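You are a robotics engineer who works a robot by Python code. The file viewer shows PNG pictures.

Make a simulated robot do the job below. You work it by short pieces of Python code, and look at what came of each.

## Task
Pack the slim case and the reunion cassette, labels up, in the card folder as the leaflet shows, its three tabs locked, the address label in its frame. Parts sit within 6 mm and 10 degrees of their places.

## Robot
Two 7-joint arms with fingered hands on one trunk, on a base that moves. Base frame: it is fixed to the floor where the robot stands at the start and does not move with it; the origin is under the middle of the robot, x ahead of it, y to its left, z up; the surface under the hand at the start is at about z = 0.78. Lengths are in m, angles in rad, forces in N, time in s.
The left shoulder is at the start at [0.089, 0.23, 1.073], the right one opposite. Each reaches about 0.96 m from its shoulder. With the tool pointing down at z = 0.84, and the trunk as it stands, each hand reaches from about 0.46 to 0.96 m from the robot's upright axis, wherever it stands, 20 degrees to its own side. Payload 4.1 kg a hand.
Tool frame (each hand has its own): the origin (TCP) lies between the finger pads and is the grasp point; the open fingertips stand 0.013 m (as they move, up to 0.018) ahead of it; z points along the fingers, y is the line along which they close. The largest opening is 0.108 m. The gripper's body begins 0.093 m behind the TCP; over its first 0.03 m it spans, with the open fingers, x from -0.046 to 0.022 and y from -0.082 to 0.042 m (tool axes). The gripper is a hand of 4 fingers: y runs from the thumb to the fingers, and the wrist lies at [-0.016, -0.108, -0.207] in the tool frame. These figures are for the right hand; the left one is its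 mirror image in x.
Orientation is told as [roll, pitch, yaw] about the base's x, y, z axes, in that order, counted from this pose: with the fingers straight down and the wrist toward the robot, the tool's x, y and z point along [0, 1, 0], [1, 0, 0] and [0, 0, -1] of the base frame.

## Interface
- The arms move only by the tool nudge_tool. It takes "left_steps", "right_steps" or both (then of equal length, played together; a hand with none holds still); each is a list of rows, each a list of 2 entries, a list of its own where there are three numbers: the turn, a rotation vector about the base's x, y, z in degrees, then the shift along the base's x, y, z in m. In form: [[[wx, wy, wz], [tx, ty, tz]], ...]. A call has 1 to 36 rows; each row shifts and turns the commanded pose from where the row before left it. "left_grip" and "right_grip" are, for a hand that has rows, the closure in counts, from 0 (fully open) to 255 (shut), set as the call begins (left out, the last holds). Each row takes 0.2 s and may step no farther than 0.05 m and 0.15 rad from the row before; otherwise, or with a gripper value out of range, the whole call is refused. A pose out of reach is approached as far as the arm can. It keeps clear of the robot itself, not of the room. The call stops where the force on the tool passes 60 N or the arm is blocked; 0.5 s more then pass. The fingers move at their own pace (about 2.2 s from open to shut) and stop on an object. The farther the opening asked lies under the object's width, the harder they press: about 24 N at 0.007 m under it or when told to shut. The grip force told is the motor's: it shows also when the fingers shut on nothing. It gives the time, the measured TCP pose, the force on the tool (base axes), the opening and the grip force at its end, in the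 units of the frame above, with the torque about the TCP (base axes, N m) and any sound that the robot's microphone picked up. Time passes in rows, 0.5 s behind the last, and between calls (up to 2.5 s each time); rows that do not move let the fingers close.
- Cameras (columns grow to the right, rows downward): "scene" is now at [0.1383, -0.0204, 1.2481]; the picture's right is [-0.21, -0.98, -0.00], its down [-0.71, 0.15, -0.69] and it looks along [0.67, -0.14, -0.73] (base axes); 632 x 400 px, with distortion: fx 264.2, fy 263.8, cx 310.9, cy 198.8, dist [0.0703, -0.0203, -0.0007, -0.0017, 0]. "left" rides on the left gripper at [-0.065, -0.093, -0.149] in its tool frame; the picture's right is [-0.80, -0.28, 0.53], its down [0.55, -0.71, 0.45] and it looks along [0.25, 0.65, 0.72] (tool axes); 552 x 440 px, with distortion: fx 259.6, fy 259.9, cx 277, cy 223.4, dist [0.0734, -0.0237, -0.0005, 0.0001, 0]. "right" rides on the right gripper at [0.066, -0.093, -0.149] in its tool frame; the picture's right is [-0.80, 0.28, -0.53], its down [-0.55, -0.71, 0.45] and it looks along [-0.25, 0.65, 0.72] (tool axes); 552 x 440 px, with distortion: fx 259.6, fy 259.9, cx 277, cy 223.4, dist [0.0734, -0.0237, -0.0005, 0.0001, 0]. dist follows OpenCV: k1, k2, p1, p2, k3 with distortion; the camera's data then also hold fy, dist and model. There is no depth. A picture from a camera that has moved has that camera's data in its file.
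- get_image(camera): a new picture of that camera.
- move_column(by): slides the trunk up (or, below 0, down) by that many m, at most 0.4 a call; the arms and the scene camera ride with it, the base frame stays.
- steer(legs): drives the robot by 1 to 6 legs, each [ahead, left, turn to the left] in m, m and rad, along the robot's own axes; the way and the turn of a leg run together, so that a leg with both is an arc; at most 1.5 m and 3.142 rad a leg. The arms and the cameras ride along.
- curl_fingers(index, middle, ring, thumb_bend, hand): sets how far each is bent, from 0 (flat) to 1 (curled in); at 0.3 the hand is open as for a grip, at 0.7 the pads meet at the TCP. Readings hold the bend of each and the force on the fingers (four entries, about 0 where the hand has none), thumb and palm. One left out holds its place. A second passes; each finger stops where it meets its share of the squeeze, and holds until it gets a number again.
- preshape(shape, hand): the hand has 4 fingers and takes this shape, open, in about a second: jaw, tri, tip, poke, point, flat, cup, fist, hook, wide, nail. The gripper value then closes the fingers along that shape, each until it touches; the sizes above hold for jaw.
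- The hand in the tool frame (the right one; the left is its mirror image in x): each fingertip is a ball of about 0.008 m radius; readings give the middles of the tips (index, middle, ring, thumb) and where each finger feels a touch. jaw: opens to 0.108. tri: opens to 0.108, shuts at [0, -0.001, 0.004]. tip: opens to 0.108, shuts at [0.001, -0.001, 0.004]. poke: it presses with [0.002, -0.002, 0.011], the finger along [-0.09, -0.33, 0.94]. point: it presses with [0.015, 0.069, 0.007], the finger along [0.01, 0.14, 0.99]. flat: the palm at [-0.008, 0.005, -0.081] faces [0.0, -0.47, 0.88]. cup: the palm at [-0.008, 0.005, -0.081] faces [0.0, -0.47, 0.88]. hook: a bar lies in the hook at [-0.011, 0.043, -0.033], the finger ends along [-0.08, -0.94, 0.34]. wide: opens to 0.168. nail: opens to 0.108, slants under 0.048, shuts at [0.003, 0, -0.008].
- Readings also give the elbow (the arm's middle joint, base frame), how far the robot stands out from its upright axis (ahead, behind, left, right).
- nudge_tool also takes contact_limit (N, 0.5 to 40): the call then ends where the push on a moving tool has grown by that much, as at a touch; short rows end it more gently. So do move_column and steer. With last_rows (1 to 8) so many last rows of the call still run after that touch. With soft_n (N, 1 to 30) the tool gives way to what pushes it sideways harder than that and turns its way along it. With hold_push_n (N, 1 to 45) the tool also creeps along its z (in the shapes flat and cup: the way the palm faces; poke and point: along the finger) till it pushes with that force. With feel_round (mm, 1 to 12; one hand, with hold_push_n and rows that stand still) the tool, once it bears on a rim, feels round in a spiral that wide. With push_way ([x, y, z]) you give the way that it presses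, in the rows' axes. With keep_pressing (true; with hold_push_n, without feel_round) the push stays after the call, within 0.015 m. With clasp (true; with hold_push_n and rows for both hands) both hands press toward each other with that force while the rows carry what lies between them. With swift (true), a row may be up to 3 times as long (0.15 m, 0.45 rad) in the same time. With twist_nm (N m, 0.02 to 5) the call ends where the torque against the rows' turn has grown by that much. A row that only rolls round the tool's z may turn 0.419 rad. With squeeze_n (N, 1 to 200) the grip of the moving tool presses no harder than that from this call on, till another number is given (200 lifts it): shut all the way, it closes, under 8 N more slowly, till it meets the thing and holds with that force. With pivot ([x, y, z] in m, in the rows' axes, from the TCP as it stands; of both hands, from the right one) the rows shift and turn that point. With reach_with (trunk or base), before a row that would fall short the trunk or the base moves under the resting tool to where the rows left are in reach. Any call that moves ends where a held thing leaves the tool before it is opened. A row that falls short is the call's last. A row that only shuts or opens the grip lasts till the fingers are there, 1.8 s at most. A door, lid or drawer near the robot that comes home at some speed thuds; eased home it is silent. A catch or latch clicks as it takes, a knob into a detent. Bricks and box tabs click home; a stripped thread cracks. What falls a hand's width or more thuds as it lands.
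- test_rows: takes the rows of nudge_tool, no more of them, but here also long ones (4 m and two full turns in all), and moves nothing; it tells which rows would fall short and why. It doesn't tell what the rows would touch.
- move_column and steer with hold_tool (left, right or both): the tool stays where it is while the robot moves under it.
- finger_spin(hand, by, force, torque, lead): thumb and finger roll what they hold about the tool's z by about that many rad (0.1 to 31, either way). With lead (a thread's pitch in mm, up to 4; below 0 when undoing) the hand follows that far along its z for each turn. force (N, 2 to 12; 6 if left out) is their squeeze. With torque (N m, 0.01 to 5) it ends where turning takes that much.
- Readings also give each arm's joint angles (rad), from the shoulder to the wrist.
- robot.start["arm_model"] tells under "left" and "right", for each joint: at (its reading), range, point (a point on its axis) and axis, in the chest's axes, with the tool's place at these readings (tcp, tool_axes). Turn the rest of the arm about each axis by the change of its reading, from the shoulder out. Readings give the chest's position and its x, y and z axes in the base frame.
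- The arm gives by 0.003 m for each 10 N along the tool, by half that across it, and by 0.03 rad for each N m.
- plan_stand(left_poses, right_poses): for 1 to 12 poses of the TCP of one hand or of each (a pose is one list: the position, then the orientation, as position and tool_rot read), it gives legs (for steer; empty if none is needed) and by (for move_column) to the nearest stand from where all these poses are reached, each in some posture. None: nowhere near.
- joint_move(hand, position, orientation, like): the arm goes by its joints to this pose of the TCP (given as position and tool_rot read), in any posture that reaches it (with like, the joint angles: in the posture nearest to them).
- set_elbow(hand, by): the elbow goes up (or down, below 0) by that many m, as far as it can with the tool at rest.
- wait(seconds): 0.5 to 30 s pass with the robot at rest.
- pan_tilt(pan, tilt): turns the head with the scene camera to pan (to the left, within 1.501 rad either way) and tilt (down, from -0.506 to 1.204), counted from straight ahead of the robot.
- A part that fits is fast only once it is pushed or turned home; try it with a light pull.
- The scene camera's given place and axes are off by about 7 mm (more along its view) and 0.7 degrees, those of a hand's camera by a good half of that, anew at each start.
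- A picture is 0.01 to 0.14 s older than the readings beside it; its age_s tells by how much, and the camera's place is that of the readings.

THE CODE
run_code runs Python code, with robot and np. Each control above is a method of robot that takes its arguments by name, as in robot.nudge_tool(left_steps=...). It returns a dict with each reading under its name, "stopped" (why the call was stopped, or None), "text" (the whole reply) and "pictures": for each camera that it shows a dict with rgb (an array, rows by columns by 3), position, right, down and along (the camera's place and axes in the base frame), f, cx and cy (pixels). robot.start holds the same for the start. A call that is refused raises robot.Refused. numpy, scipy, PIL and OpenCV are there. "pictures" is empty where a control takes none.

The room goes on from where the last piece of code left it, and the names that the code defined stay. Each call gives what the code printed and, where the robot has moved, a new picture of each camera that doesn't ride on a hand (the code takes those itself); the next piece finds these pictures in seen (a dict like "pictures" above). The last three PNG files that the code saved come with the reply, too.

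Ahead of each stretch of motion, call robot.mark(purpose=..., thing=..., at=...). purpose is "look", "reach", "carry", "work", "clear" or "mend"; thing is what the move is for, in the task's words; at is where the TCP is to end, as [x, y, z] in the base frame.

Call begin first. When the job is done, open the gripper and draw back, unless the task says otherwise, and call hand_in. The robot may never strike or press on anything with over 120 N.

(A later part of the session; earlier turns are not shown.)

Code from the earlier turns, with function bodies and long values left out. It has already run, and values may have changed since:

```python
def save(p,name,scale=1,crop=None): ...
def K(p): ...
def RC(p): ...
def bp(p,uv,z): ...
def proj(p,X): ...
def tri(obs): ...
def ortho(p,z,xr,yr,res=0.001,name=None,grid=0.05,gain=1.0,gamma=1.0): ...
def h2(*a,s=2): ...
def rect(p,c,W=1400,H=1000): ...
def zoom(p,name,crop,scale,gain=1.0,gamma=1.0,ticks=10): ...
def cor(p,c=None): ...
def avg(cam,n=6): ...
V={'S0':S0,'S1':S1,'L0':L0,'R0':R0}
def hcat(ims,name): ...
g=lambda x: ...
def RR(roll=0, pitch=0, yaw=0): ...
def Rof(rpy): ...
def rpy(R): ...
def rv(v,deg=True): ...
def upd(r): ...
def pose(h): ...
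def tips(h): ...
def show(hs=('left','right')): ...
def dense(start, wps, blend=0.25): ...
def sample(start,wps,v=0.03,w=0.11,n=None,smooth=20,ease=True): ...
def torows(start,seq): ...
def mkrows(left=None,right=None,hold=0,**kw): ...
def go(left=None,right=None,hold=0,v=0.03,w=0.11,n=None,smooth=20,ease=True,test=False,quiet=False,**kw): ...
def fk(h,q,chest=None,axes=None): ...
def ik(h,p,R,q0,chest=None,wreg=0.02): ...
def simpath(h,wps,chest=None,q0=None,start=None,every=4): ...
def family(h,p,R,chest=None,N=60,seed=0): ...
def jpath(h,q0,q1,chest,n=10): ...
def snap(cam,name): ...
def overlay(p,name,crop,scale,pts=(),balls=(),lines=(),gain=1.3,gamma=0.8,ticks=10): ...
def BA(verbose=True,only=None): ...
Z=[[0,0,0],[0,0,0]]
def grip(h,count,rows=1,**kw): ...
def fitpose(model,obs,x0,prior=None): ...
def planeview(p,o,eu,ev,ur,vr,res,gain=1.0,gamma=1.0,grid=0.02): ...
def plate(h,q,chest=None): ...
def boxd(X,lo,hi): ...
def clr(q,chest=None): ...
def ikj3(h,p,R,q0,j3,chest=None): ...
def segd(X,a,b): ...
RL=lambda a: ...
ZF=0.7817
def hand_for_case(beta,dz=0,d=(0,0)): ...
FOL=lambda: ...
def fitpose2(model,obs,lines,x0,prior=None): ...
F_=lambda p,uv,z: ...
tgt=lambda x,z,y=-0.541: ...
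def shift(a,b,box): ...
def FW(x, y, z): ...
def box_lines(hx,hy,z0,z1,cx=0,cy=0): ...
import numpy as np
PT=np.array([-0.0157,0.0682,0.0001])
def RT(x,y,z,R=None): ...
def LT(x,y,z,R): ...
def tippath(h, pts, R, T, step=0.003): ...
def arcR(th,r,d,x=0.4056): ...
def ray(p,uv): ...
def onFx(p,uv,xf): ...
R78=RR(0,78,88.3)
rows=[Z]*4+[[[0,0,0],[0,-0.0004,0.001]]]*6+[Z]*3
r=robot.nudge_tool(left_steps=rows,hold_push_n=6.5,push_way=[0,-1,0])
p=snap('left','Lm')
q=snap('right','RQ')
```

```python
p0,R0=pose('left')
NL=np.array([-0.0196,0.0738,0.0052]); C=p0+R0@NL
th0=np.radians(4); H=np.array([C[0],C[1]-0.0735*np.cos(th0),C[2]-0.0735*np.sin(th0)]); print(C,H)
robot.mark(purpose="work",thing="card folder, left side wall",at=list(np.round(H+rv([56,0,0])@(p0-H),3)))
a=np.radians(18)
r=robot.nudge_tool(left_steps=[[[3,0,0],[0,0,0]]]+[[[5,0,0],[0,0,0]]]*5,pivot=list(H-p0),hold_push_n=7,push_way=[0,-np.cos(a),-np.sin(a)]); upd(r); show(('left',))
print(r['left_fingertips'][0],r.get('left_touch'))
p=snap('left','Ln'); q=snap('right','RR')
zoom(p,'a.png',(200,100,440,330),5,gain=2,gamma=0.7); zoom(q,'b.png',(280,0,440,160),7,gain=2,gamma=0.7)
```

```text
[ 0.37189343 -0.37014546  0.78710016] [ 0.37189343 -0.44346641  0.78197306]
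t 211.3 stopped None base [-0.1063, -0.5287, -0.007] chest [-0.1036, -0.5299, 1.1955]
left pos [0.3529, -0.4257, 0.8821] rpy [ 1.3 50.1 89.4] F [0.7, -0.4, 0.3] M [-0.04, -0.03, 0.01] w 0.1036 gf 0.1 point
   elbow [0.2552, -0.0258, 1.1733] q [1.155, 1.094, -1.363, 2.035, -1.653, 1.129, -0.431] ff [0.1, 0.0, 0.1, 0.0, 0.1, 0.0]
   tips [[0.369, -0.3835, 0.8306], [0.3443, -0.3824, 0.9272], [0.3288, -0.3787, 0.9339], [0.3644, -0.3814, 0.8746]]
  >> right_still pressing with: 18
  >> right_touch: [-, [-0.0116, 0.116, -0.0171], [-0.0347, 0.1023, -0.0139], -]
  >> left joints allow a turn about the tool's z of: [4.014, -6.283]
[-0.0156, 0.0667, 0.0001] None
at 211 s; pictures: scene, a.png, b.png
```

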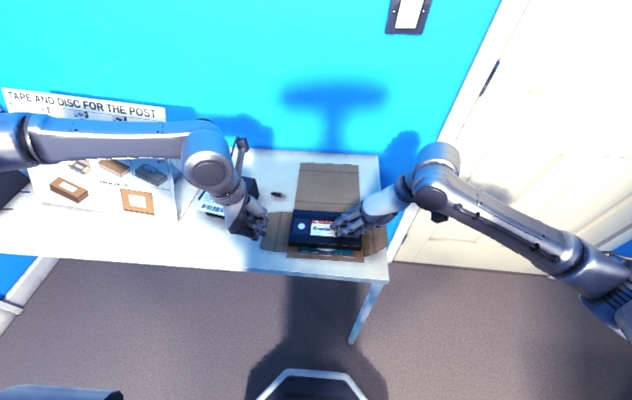

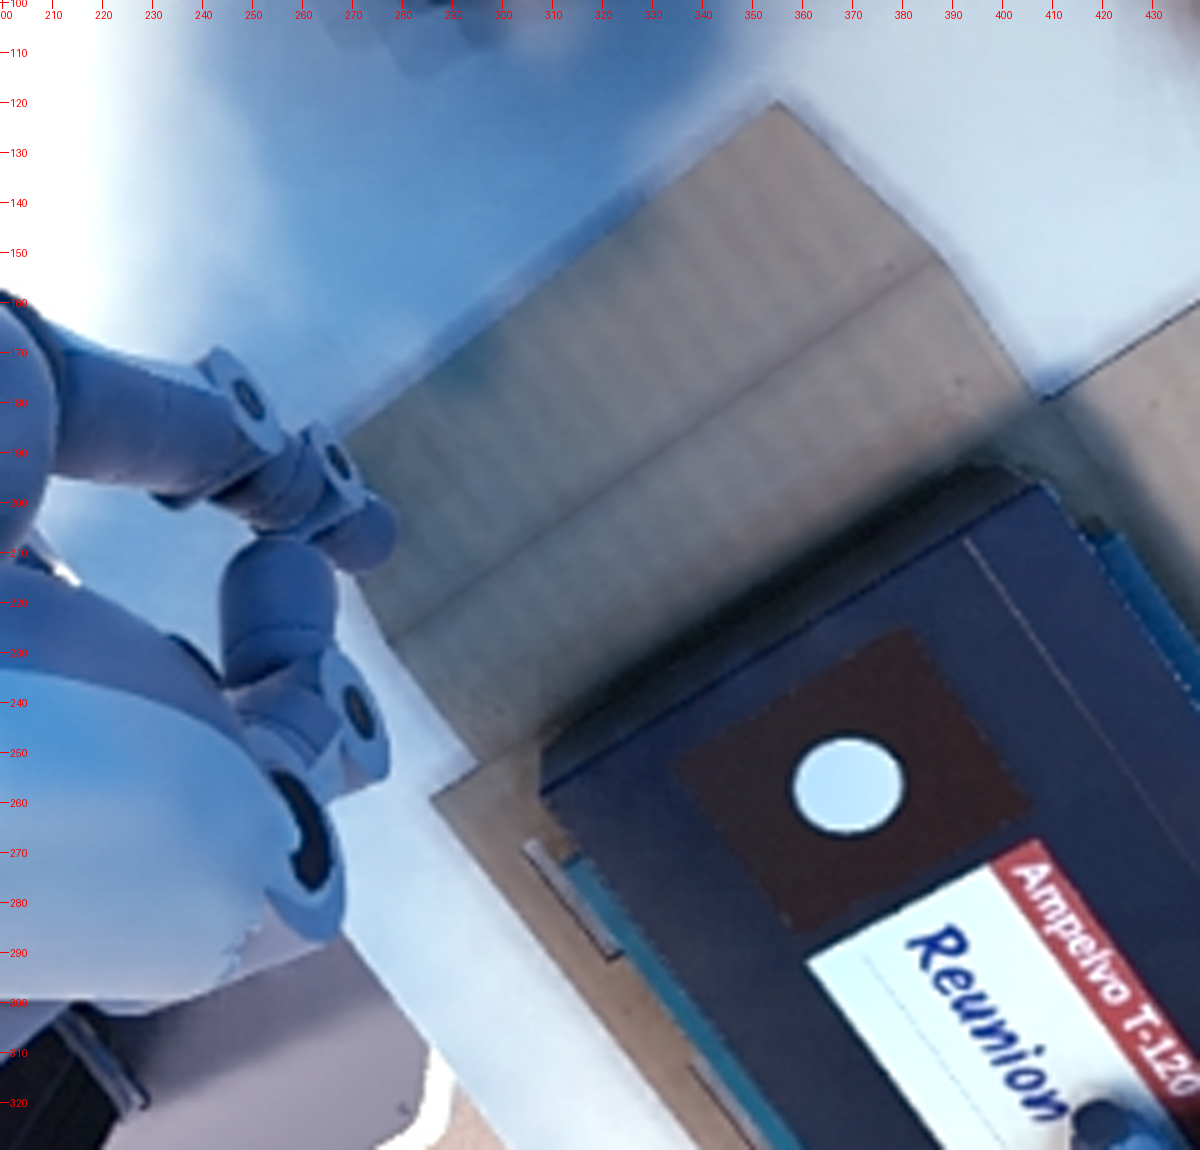

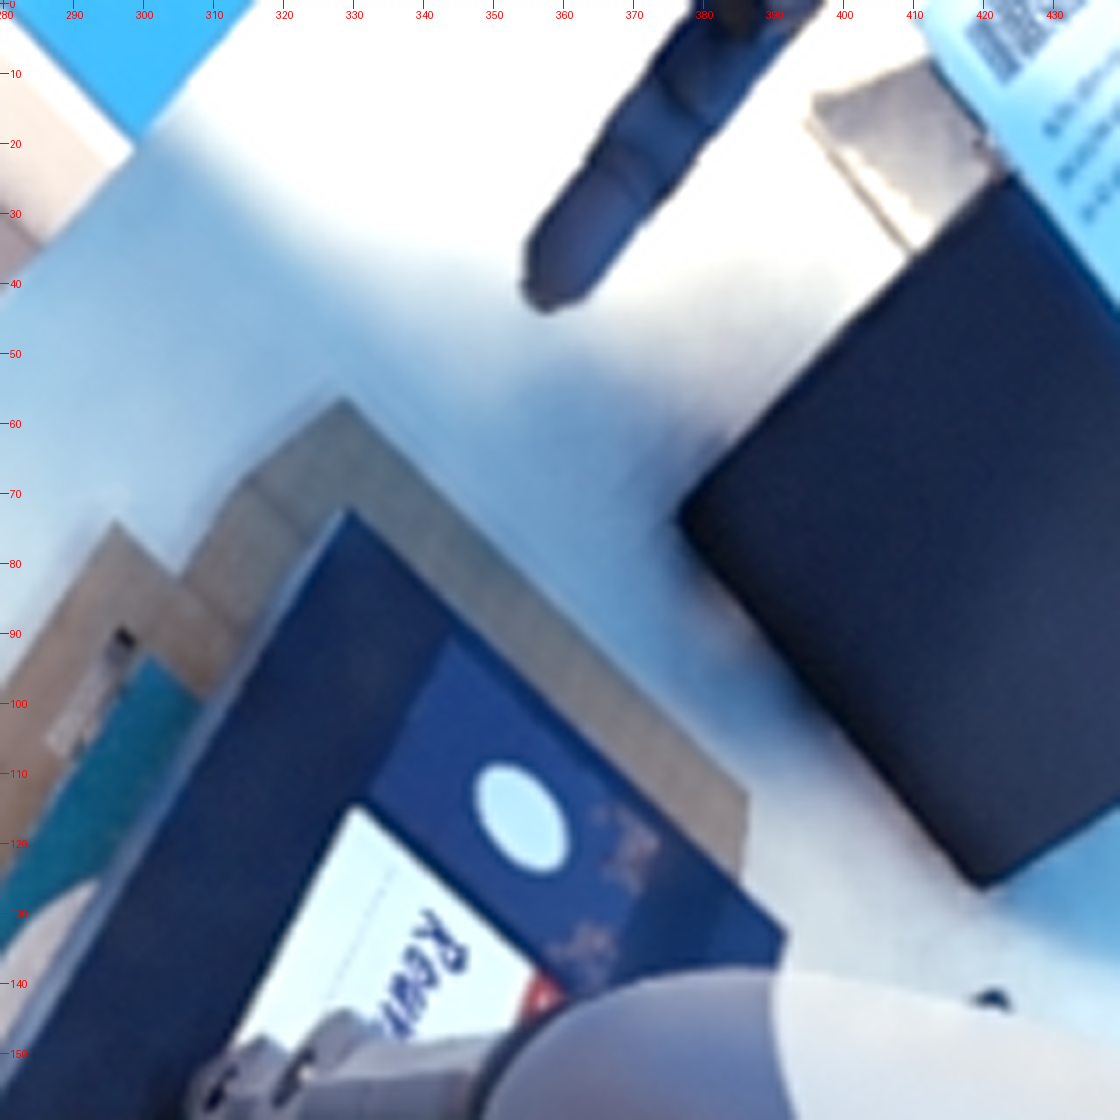

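```python
print('base pts',F_(V['Ln'],[(285.3,259.3),(408,179.5)],ZF),'cass',F_(V['Ln'],[(307.5,258.5),(408,196.5)],ZF+0.0302),'slim',F_(V['Ln'],[(312,272.5),(422.5,206)],ZF+0.0052))
R12=RR(0,10,89)
wr=[RT(0.408,-0.556,0.84,R12),RT(0.50,-0.548,0.845,R12),RT(0.60,-0.543,0.82,R12),RT(0.625,-0.543,0.796,R12)]
RL=RR(0,76,102)
wl=[LT(0.35,-0.36,0.828,RR(0,58,93)),LT(0.30,-0.345,0.815,RR(0,70,99)),LT(0.283,-0.345,0.795,RL),LT(0.283,-0.345,0.772,RL)]
simpath('left',wl,every=3); simpath('right',wr,every=4)
print(go(left=wl,right=wr,v=0.025,test=True)['text'][:500])
```

```text
base pts [[-0.0796, 0.095], [0.0644, 0.0951]] cass [[-0.0508, 0.0921], [0.0513, 0.0911]] slim [[-0.063, 0.0682], [0.061, 0.0679]]
0 [ 0.348 -0.419  0.885] err 0.000 q [ 1.13  1.12 -1.36  2.05 -1.65  1.1  -0.44] elbow [ 0.245 -0.013  1.175] wrist [ 0.334 -0.323  1.098]
3 [ 0.309 -0.382  0.882] err 0.000 q [ 0.91  1.36 -1.33  2.18 -1.63  0.77 -0.51] elbow [0.16  0.048 1.177] wrist [ 0.276 -0.243  1.068]
6 [ 0.271 -0.364  0.847] err 0.000 q [ 0.67  1.44 -1.37  2.19 -1.61  0.41 -0.69] elbow [0.103 0.071 1.16 ] wrist [ 0.219 -0.197  1.002]
7 [ 0.271 -0.364  0.838] err 0.000 q [ 0.66  1.42 -1.38  2.17 -1.61  0.4  -0.7 ] elbow [0.104 0.07  1.154] wrist [ 0.219 -0.197  0.993]
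0 [ 0.393 -0.674  0.831] err 0.000 q [ 0.62  0.79 -0.75  2.14  1.22 -1.42 -0.39] elbow [ 0.192 -1.002  0.989] wrist [ 0.406 -0.742  1.054]
4 [ 0.488 -0.665  0.843] err 0.000 q [ 0.78  0.69 -0.74  1.81  1.32 -1.43 -0.55] elbow [ 0.247 -0.959  1.011] wrist [ 0.503 -0.736  1.065]
8 [ 0.591 -0.66   0.814] err 0.000 q [ 0.95  0.52 -0.78  1.3   1.36 -1.38 -0.83] elbow [ 0.299 -0.887  1.032] wrist [ 0.606 -0.731  1.036]
10 [ 0.611 -0.66   0.795] err 0.000 q [ 0.99  0.47 -0.79  1.14  1.36 -1.35 -0.93] elbow [ 0.309 -0.864  1.036] wrist [ 0.626 -0.731  1.017]
12 rows: every row is in reach
left fingertips at the last pose, as now bent (base frame): [[0.283, -0.344, 0.773], [0.249, -0.31, 0.859], [0.232, -0.307, 0.864], [0.275, -0.326, 0.812]]
right fingertips at the last pose, as now bent (base frame): [[0.601, -0.559, 0.786], [0.625, -0.546, 0.782], [0.647, -0.561, 0.783], [0.598, -0.604, 0.804]]
every row is in reach
left fingertips at the last pose, as now bent (base frame): [[0.283, -0.344, 0.773], [0.249, -0.31, 0.859], [0.232, -0.307, 0.864], [0.275, -0.326, 0.812]]
right fingertips at the last pose, as now bent (base frame): [[0.601, -0.559, 0.786], [0.625, -0.546, 0.782], [0.647, -0.561, 0.783], [0.598, -0.604, 0.804]]
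at 211 s; pictures: scene
```

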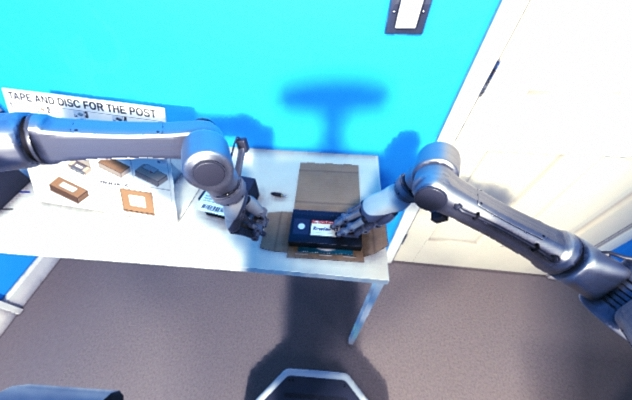

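```python
def cmdtip(h,i):
    t=robot.test_rows(**{h+'_steps':[Z]}); k=[k for k in t if k.startswith(h+' fingertips at')][0]
    return np.array(t[k][i])
dz=np.array([0,0,0.0135])
wr=[RT(0.408,-0.554,0.84,R12),RT(0.50,-0.548,0.845,R12),RT(0.60,-0.543,0.82,R12),RT(0.625,-0.543,0.796,R12)]
wr=[(p_+dz,R_) for p_,R_ in wr]
robot.mark(purpose="mend",thing="card folder, draw it to the table's edge",at=list(np.round(wr[-1][0]-dz,3)))
r=go(left=wl,right=wr,v=0.022,quiet=True); show()
p=snap('left','Lo'); q=snap('right','RS'); s=snap('scene','S22')
save(p,'a.png',2); save(q,'b.png',2); save(s,'c.png',5,(190,130,440,290))
```

```text
t 214.6 stopped None base [-0.1064, -0.5288, -0.007] chest [-0.1024, -0.5281, 1.1948]
left pos [0.2718, -0.3622, 0.838] rpy [ -0.7  75.8 101.2] F [-0.1, -0.5, 0.5] M [0.0, -0.03, 0.02] w 0.1036 gf 0.1 point
   elbow [0.0973, 0.0685, 1.1536] q [0.627, 1.431, -1.342, 2.18, -1.621, 0.412, -0.705] ff [0.1, 0.0, 0.0, 0.0, 0.0, 0.0]
   tips [[0.2839, -0.343, 0.7734], [0.2494, -0.3074, 0.8598], [0.2328, -0.305, 0.8642], [0.2743, -0.3239, 0.8121]]
right pos [0.6111, -0.6618, 0.801] rpy [ 0.7 13.7 89.2] F [0.2, -0.1, -0.2] M [0.0, -0.02, -0.03] w 0.0 gf 0.2 flat
   elbow [0.313, -0.8649, 1.0412] q [1.011, 0.473, -0.817, 1.168, 1.337, -1.391, -0.874] ff [0.1, 0.1, 0.1, 0.0, 0.0, 0.0]
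   tips [[0.6014, -0.5579, 0.7999], [0.6242, -0.546, 0.7943], [0.6468, -0.5591, 0.7965], [0.5977, -0.6022, 0.8179]]
  >> left joints allow a turn about the tool's z of: [3.491, -6.283]
  >> right joints allow a turn about the tool's z of: [3.142, -0.524]
at 215 s; pictures: scene, a.png, b.png, c.png
```

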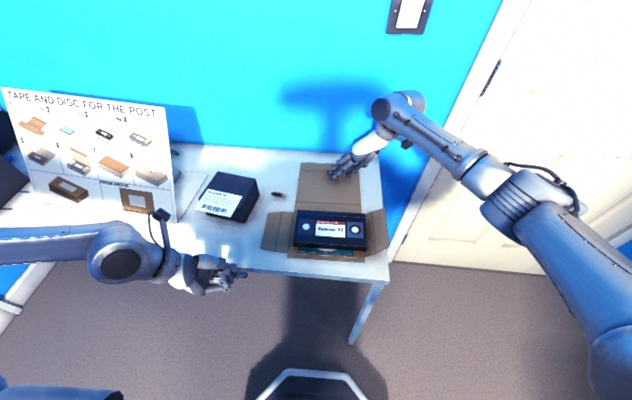

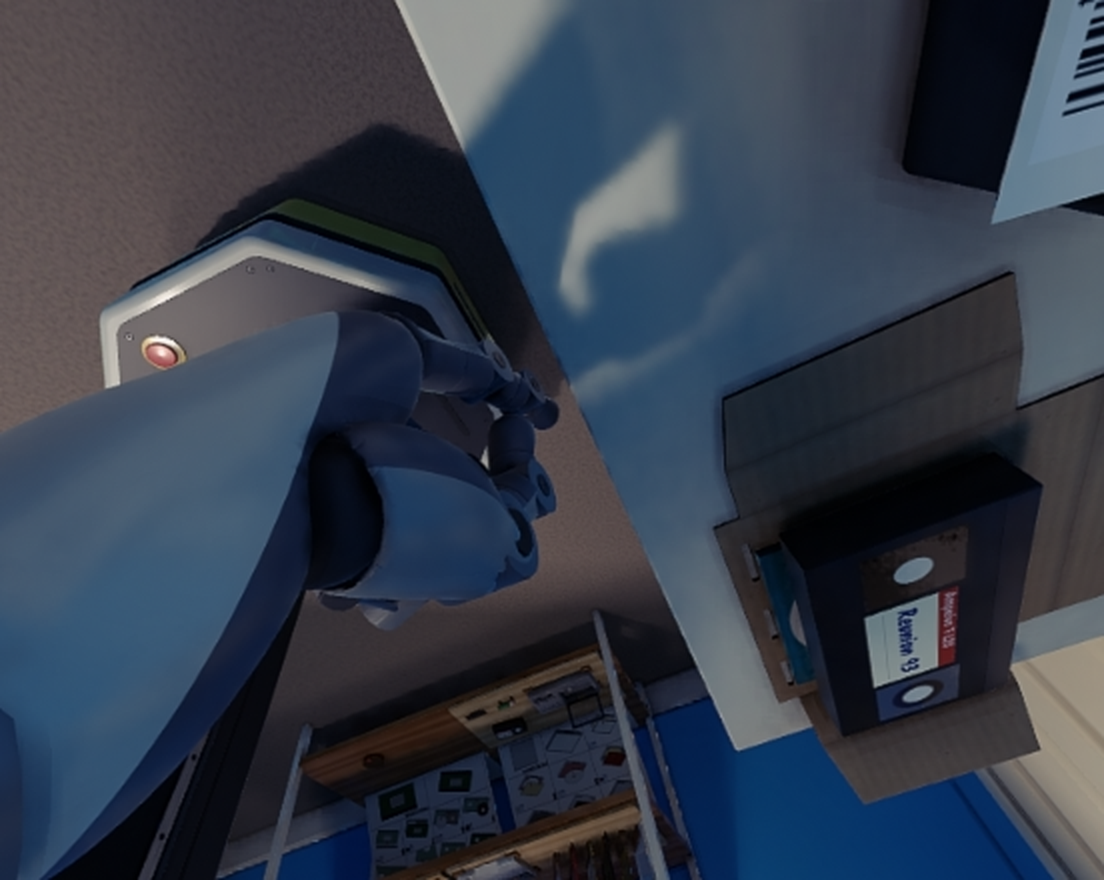

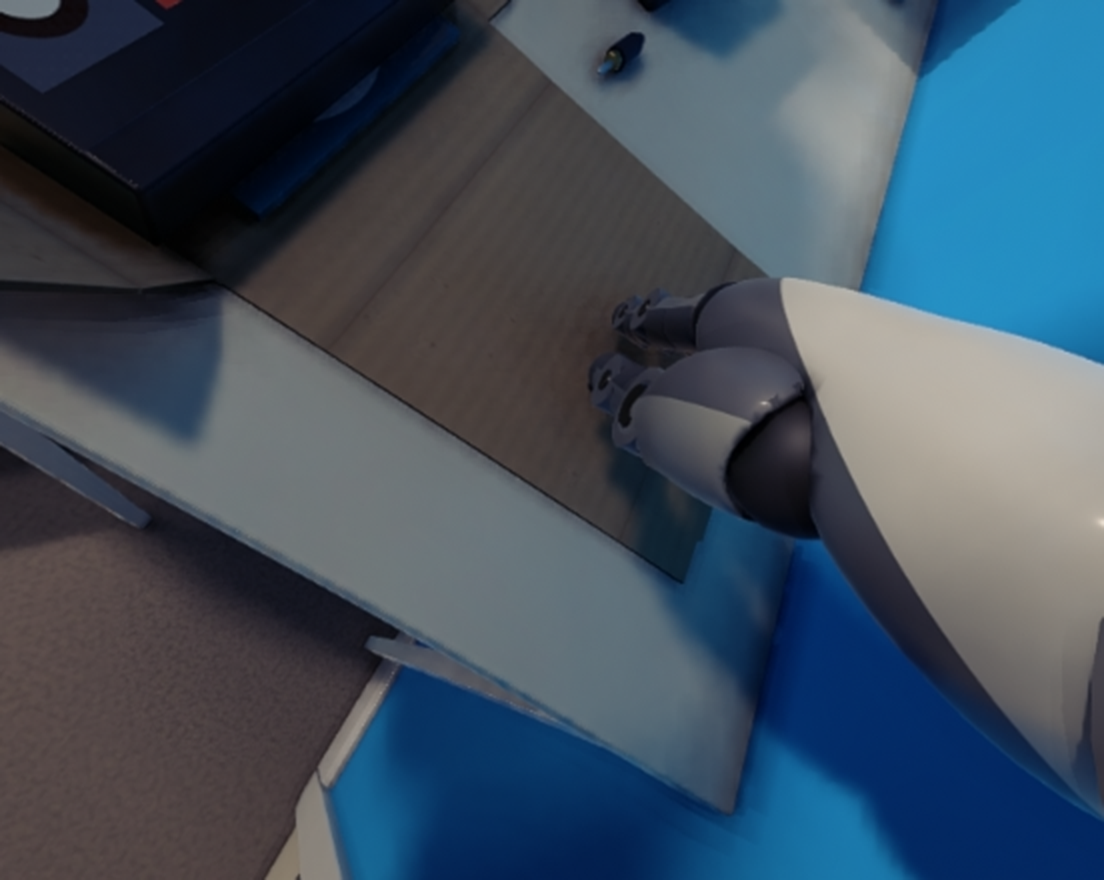

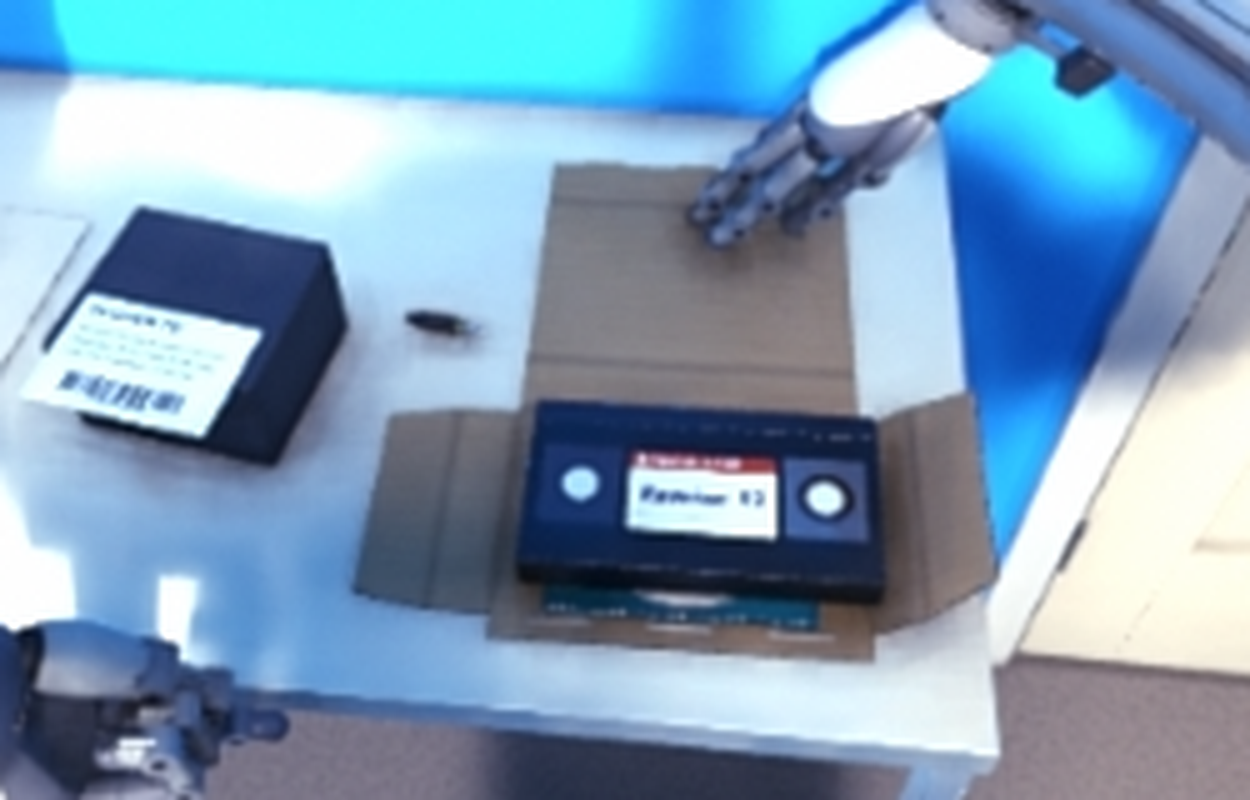

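```python
L=box_lines(0.0515,0.0935,0.0052,0.0302)+box_lines(0.062,0.071,0,0.0052)
overlay(V['Lo'],'a.png',(340,120,552,410),4,lines=L+FOL(),gain=2.2,gamma=0.7)
overlay(V['RS'],'b.png',(0,0,280,170),5,lines=L+FOL(),gain=2.5,gamma=0.65)
ortho(V['S22'],ZF+0.0302,(0.30,0.52),(-0.72,-0.36),res=0.0004,name='c.png',grid=0.02)
```

```text
at 215 s; pictures: a.png, b.png, c.png
```

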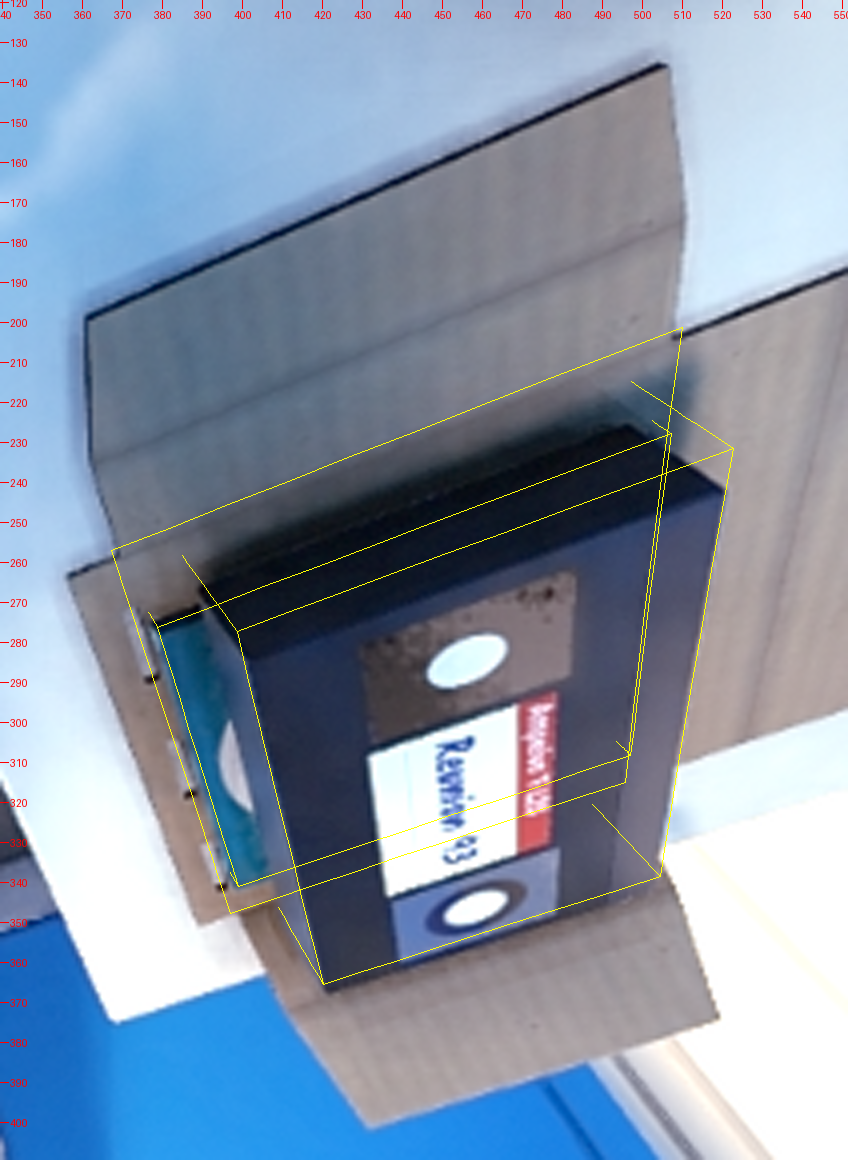

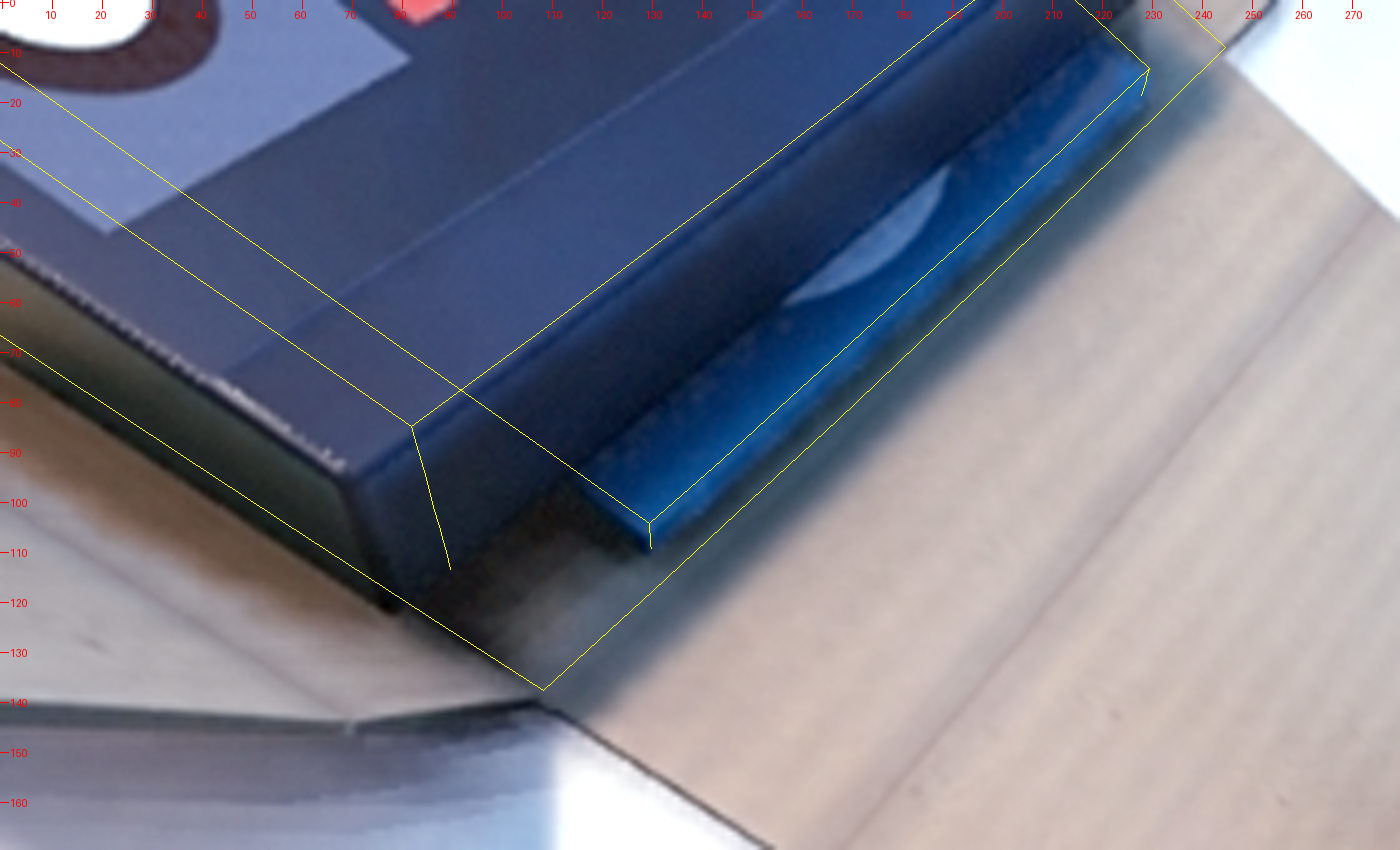

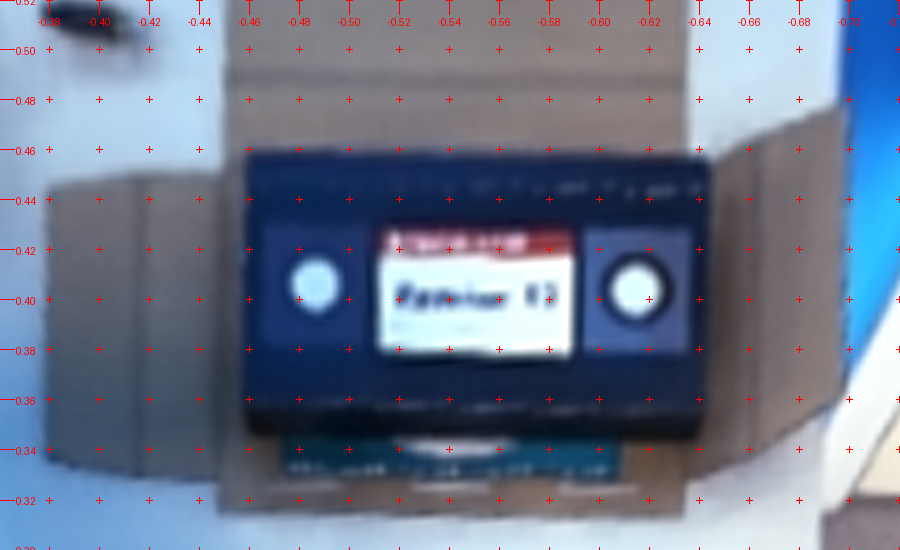

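```python
robot.mark(purpose="mend",thing="card folder, draw it to the table's edge",at=[0.54,-0.662,0.793])
rows=[[[0,0,0],[0,0.001,-0.003]]]*2+[Z]*5+[[[0,0,0],[-0.003,0,0]]]+[[[0,0,0],[-0.006,0,0]]]*6
r=robot.nudge_tool(right_steps=rows,hold_push_n=8,push_way=[0,0,-1],keep_pressing=True); upd(r); show(('right',))
p=snap('left','Lp'); q=snap('right','RT'); s=snap('scene','S23')
save(p,'a.png',2); save(q,'b.png',2); ortho(s,ZF,(0.24,0.72),(-0.74,-0.32),res=0.0005,name='c.png',grid=0.02)
```

```text
t 217.9 stopped None base [-0.1063, -0.5287, -0.007] chest [-0.1032, -0.5286, 1.1949]
right pos [0.5726, -0.6601, 0.7909] rpy [ 0.1 11.9 88.4] F [3.6, -0.3, 8.7] M [1.06, -0.1, -0.42] w 0.0 gf 0.1 flat
   elbow [0.2863, -0.8959, 1.0139] q [0.904, 0.532, -0.805, 1.377, 1.297, -1.365, -0.77] ff [0.4, 7.9, 0.1, 0.0, 0.0, 0.1]
   tips [[0.5639, -0.5593, 0.7917], [0.5863, -0.5424, 0.7886], [0.6106, -0.5565, 0.7914], [0.5597, -0.6009, 0.8095]]
  >> right_still pressing with: 8
  >> right_touch: [[0.0111, 0.0996, -0.0138], [-0.0101, 0.1171, -0.0168], -, -]
  >> right joints allow a turn about the tool's z of: [3.491, -0.873]
at 218 s; pictures: scene, a.png, b.png, c.png
```

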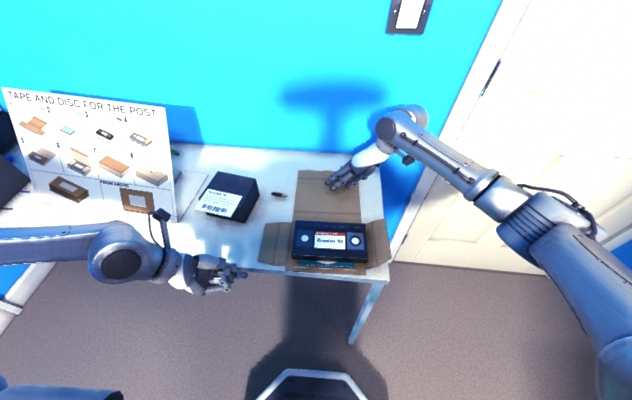

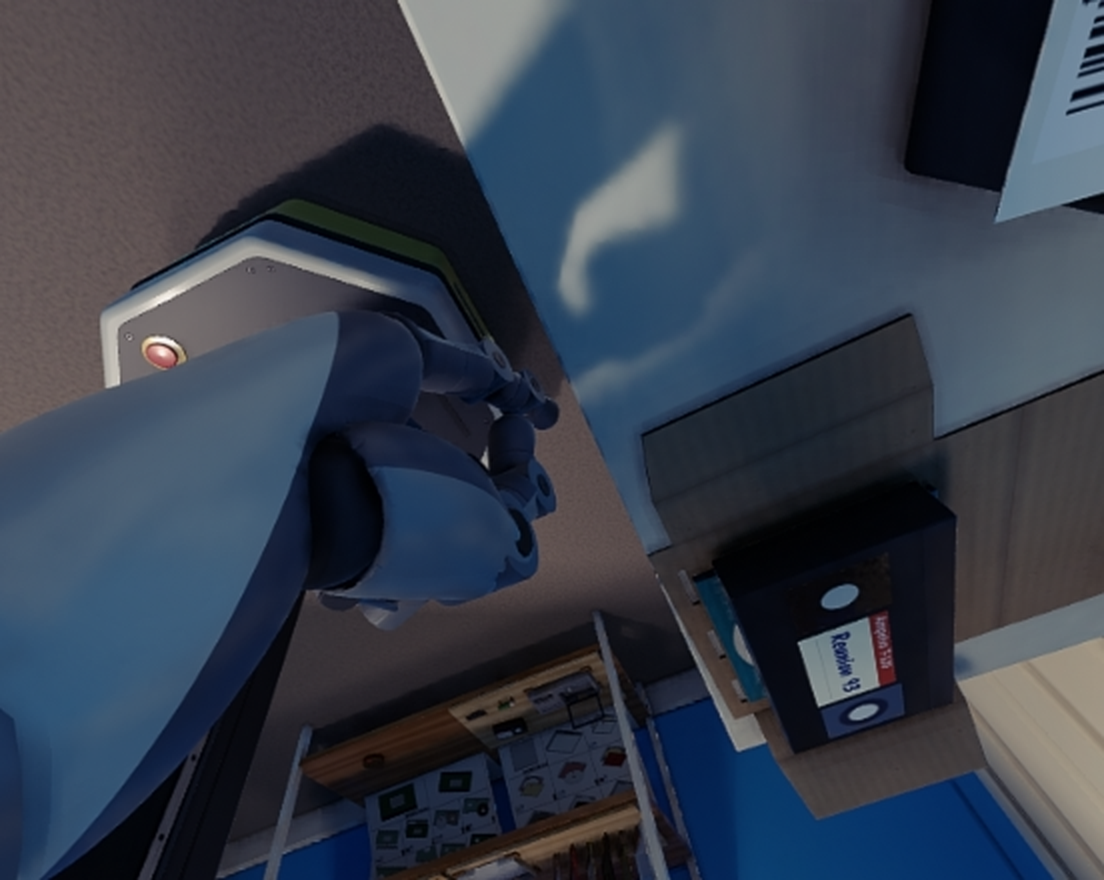

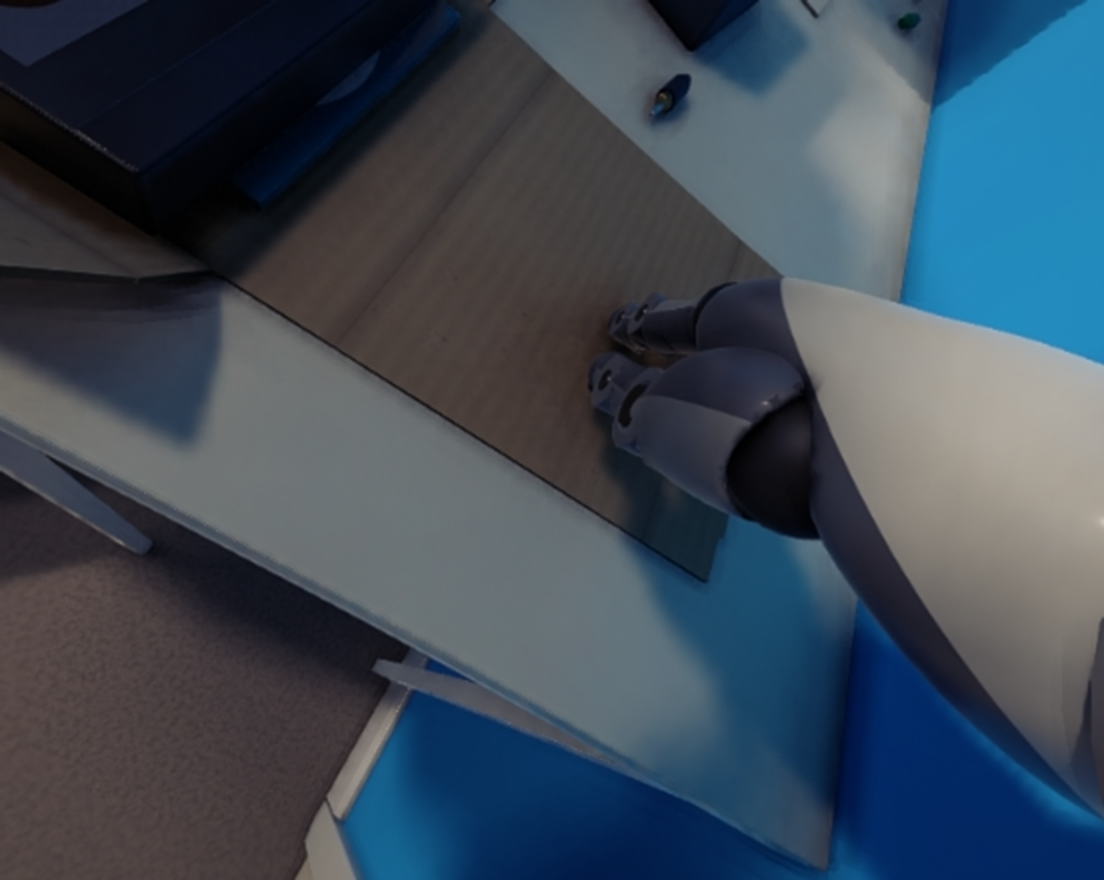

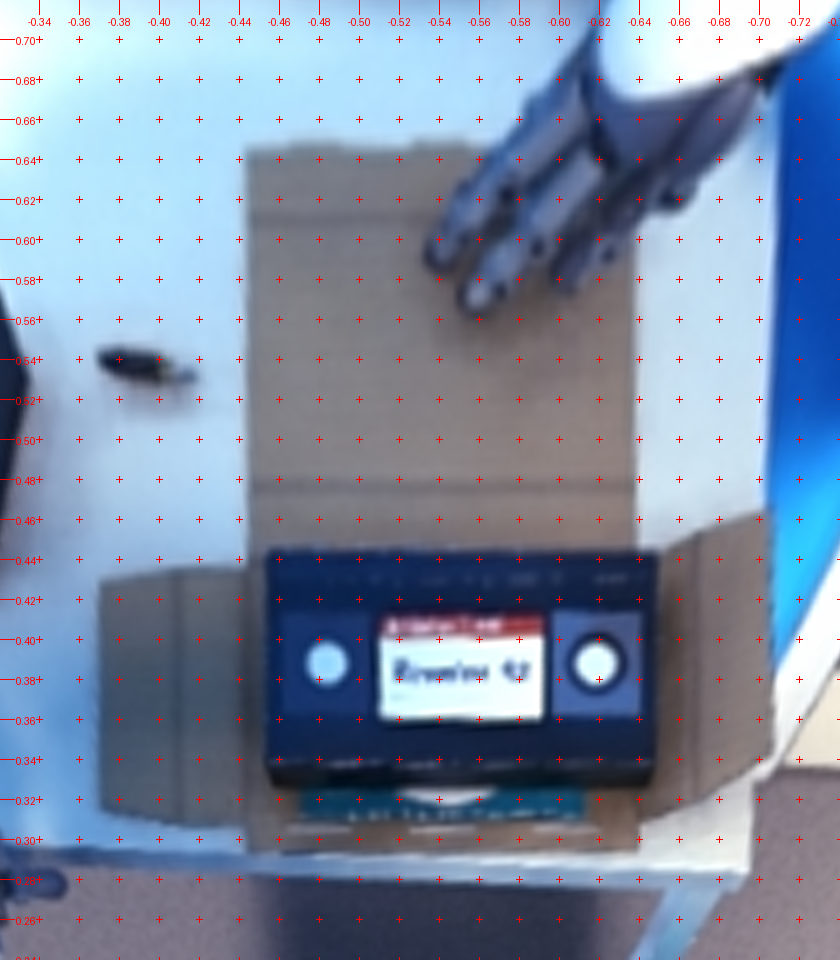

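```python
print('flap corner',bp(V['Lp'],[(321.3,217.7),(455.5,157.3),(326,249)],ZF+0.0005))
print('table edge',bp(V['Lp'],[(232.5,75),(290,203),(324,277),(368.5,375)],0.78))
print('tip',tips('left'))
overlay(V['Lp'],'a.png',(240,150,400,320),6,balls=[(tips('left')[0],0.0065)],gain=2,gamma=0.7)
```

```text
flap corner [[ 0.31774192 -0.37001555  0.7822    ]
 [ 0.42945927 -0.37001626  0.7822    ]
 [ 0.31005661 -0.40634838  0.7822    ]]
table edge [[ 0.30323972 -0.24699046  0.78      ]
 [ 0.29945657 -0.34443296  0.78      ]
 [ 0.29591766 -0.44418092  0.78      ]
 [ 0.28587457 -0.69113345  0.78      ]]
tip [[ 0.2835981  -0.3430452   0.7734549 ]
 [ 0.24920804 -0.30738976  0.85991757]
 [ 0.23264304 -0.30495611  0.86432983]
 [ 0.27405189 -0.32387193  0.81220739]]
Traceback (most recent call last):
  File "code126", line 4, in <module>
    overlay(V['Lp'],'a.png',(240,150,400,320),6,balls=[(tips('left')[0],0.0065)],gain=2,gamma=0.7)
    ~~~~~~~^^^^^^^^^^^^^^^^^^^^^^^^^^^^^^^^^^^^^^^^^^^^^^^^^^^^^^^^^^^^^^^^^^^^^^^^^^^^^^^^^^^^^^^
  File "code24", line 10, in overlay
    X=np.array(X); n=X-p['position']; n/=np.linalg.norm(n); a=np.cross(n,[0.3,0.5,0.8]); a/=np.linalg.norm(a); b=np.cross(n,a)
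ValueError: setting an array element with a sequence. The requested array has an inhomogeneous shape after 1 dimensions. The detected shape was (2,) + inhomogeneous part.
at 218 s; pictures: a.png
```

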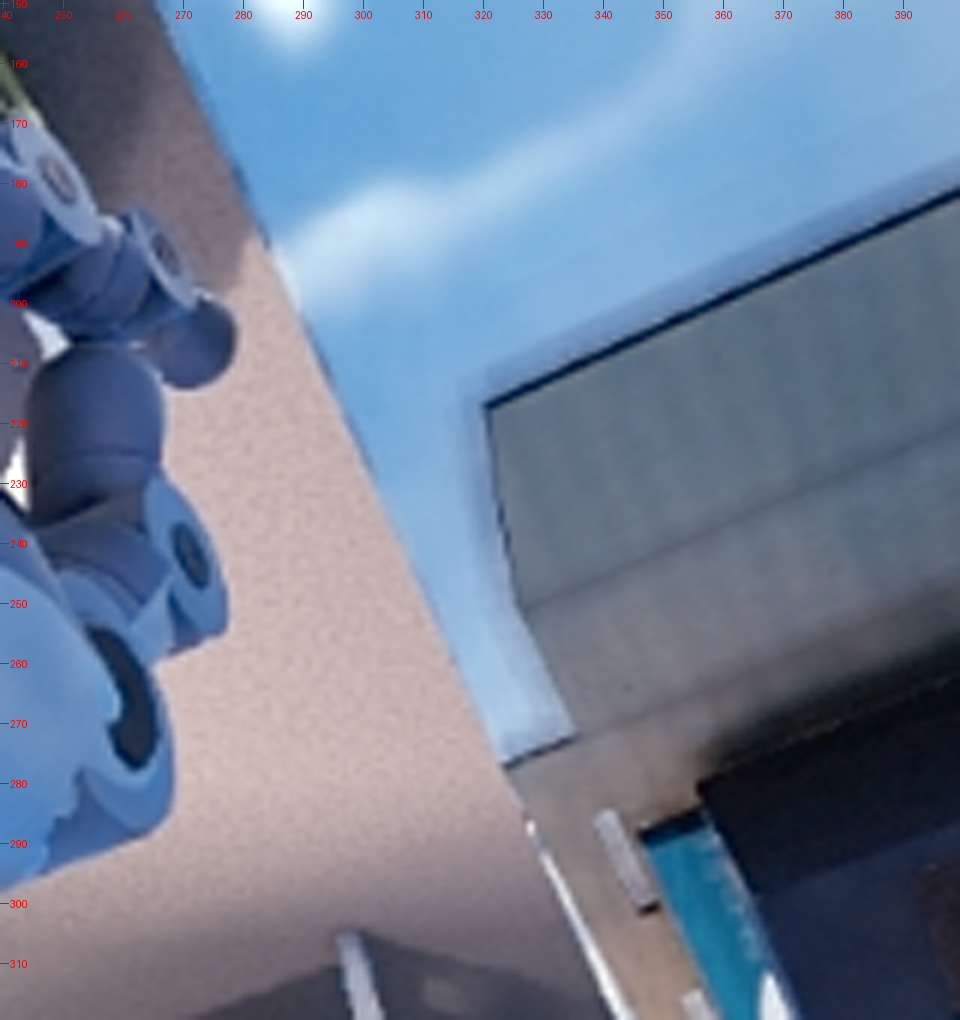

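```python
rows=[[[0,0,0],[-0.005,0,0]]]+[[[0,0,0],[-0.0068,0,0]]]*4+[[[0,0,0],[-0.003,0,0]]]+[Z]+[[[0,0,0],[0.0012,0,0]]]
r=robot.nudge_tool(right_steps=rows,hold_push_n=9,push_way=[0,0,-1],keep_pressing=True); upd(r)
robot.mark(purpose="reach",thing="card folder, under the left flap",at=list(np.round(LT(0.289,-0.379,0.768,RL)[0],3)))
rows=tippath('left',[(0.286,-0.355,0.767),(0.288,-0.379,0.767)],RL,PT,step=0.008)
r=robot.nudge_tool(left_steps=rows,contact_limit=3); upd(r); show()
p=snap('left','Lq'); s=snap('scene','S24')
zoom(p,'a.png',(220,120,440,330),5,gain=2,gamma=0.7); ortho(s,ZF,(0.22,0.68),(-0.74,-0.32),res=0.0005,name='c.png',grid=0.02)
```

```text
t 222.0 stopped None base [-0.1064, -0.5288, -0.007] chest [-0.1042, -0.5285, 1.1908]
left pos [0.2773, -0.3993, 0.8323] rpy [ -0.6  75.8 101.5] F [-0.4, -0.2, -1.0] M [-0.04, 0.0, -0.01] w 0.1036 gf 0.0 point
   elbow [0.1277, 0.0567, 1.1317] q [0.686, 1.326, -1.332, 2.199, -1.826, 0.483, -0.433] ff [0.2, 0.0, 0.1, 0.2, 0.0, 0.1]
   tips [[0.2893, -0.3801, 0.7677], [0.2548, -0.3446, 0.8541], [0.2382, -0.3422, 0.8585], [0.2797, -0.361, 0.8064]]
right pos [0.5389, -0.659, 0.7881] rpy [ 0.3 12.  88.7] F [1.6, -0.6, 9.6] M [1.08, -0.11, -0.24] w 0.0 gf 0.1 flat
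   elbow [0.2693, -0.918, 1.0036] q [0.841, 0.579, -0.801, 1.543, 1.274, -1.381, -0.682] ff [0.0, 8.6, 0.5, 0.0, 0.1, 0.0]
   tips [[0.5281, -0.5544, 0.7901], [0.5511, -0.5419, 0.7858], [0.5765, -0.5543, 0.7881], [0.5258, -0.5998, 0.8066]]
  >> right_still pressing with: 9
  >> right_touch: [-, [-0.0095, 0.116, -0.0181], [-0.0349, 0.1045, -0.0162], -]
  >> left joints allow a turn about the tool's z of: [3.491, -6.283]
at 222 s; pictures: scene, a.png, c.png
```

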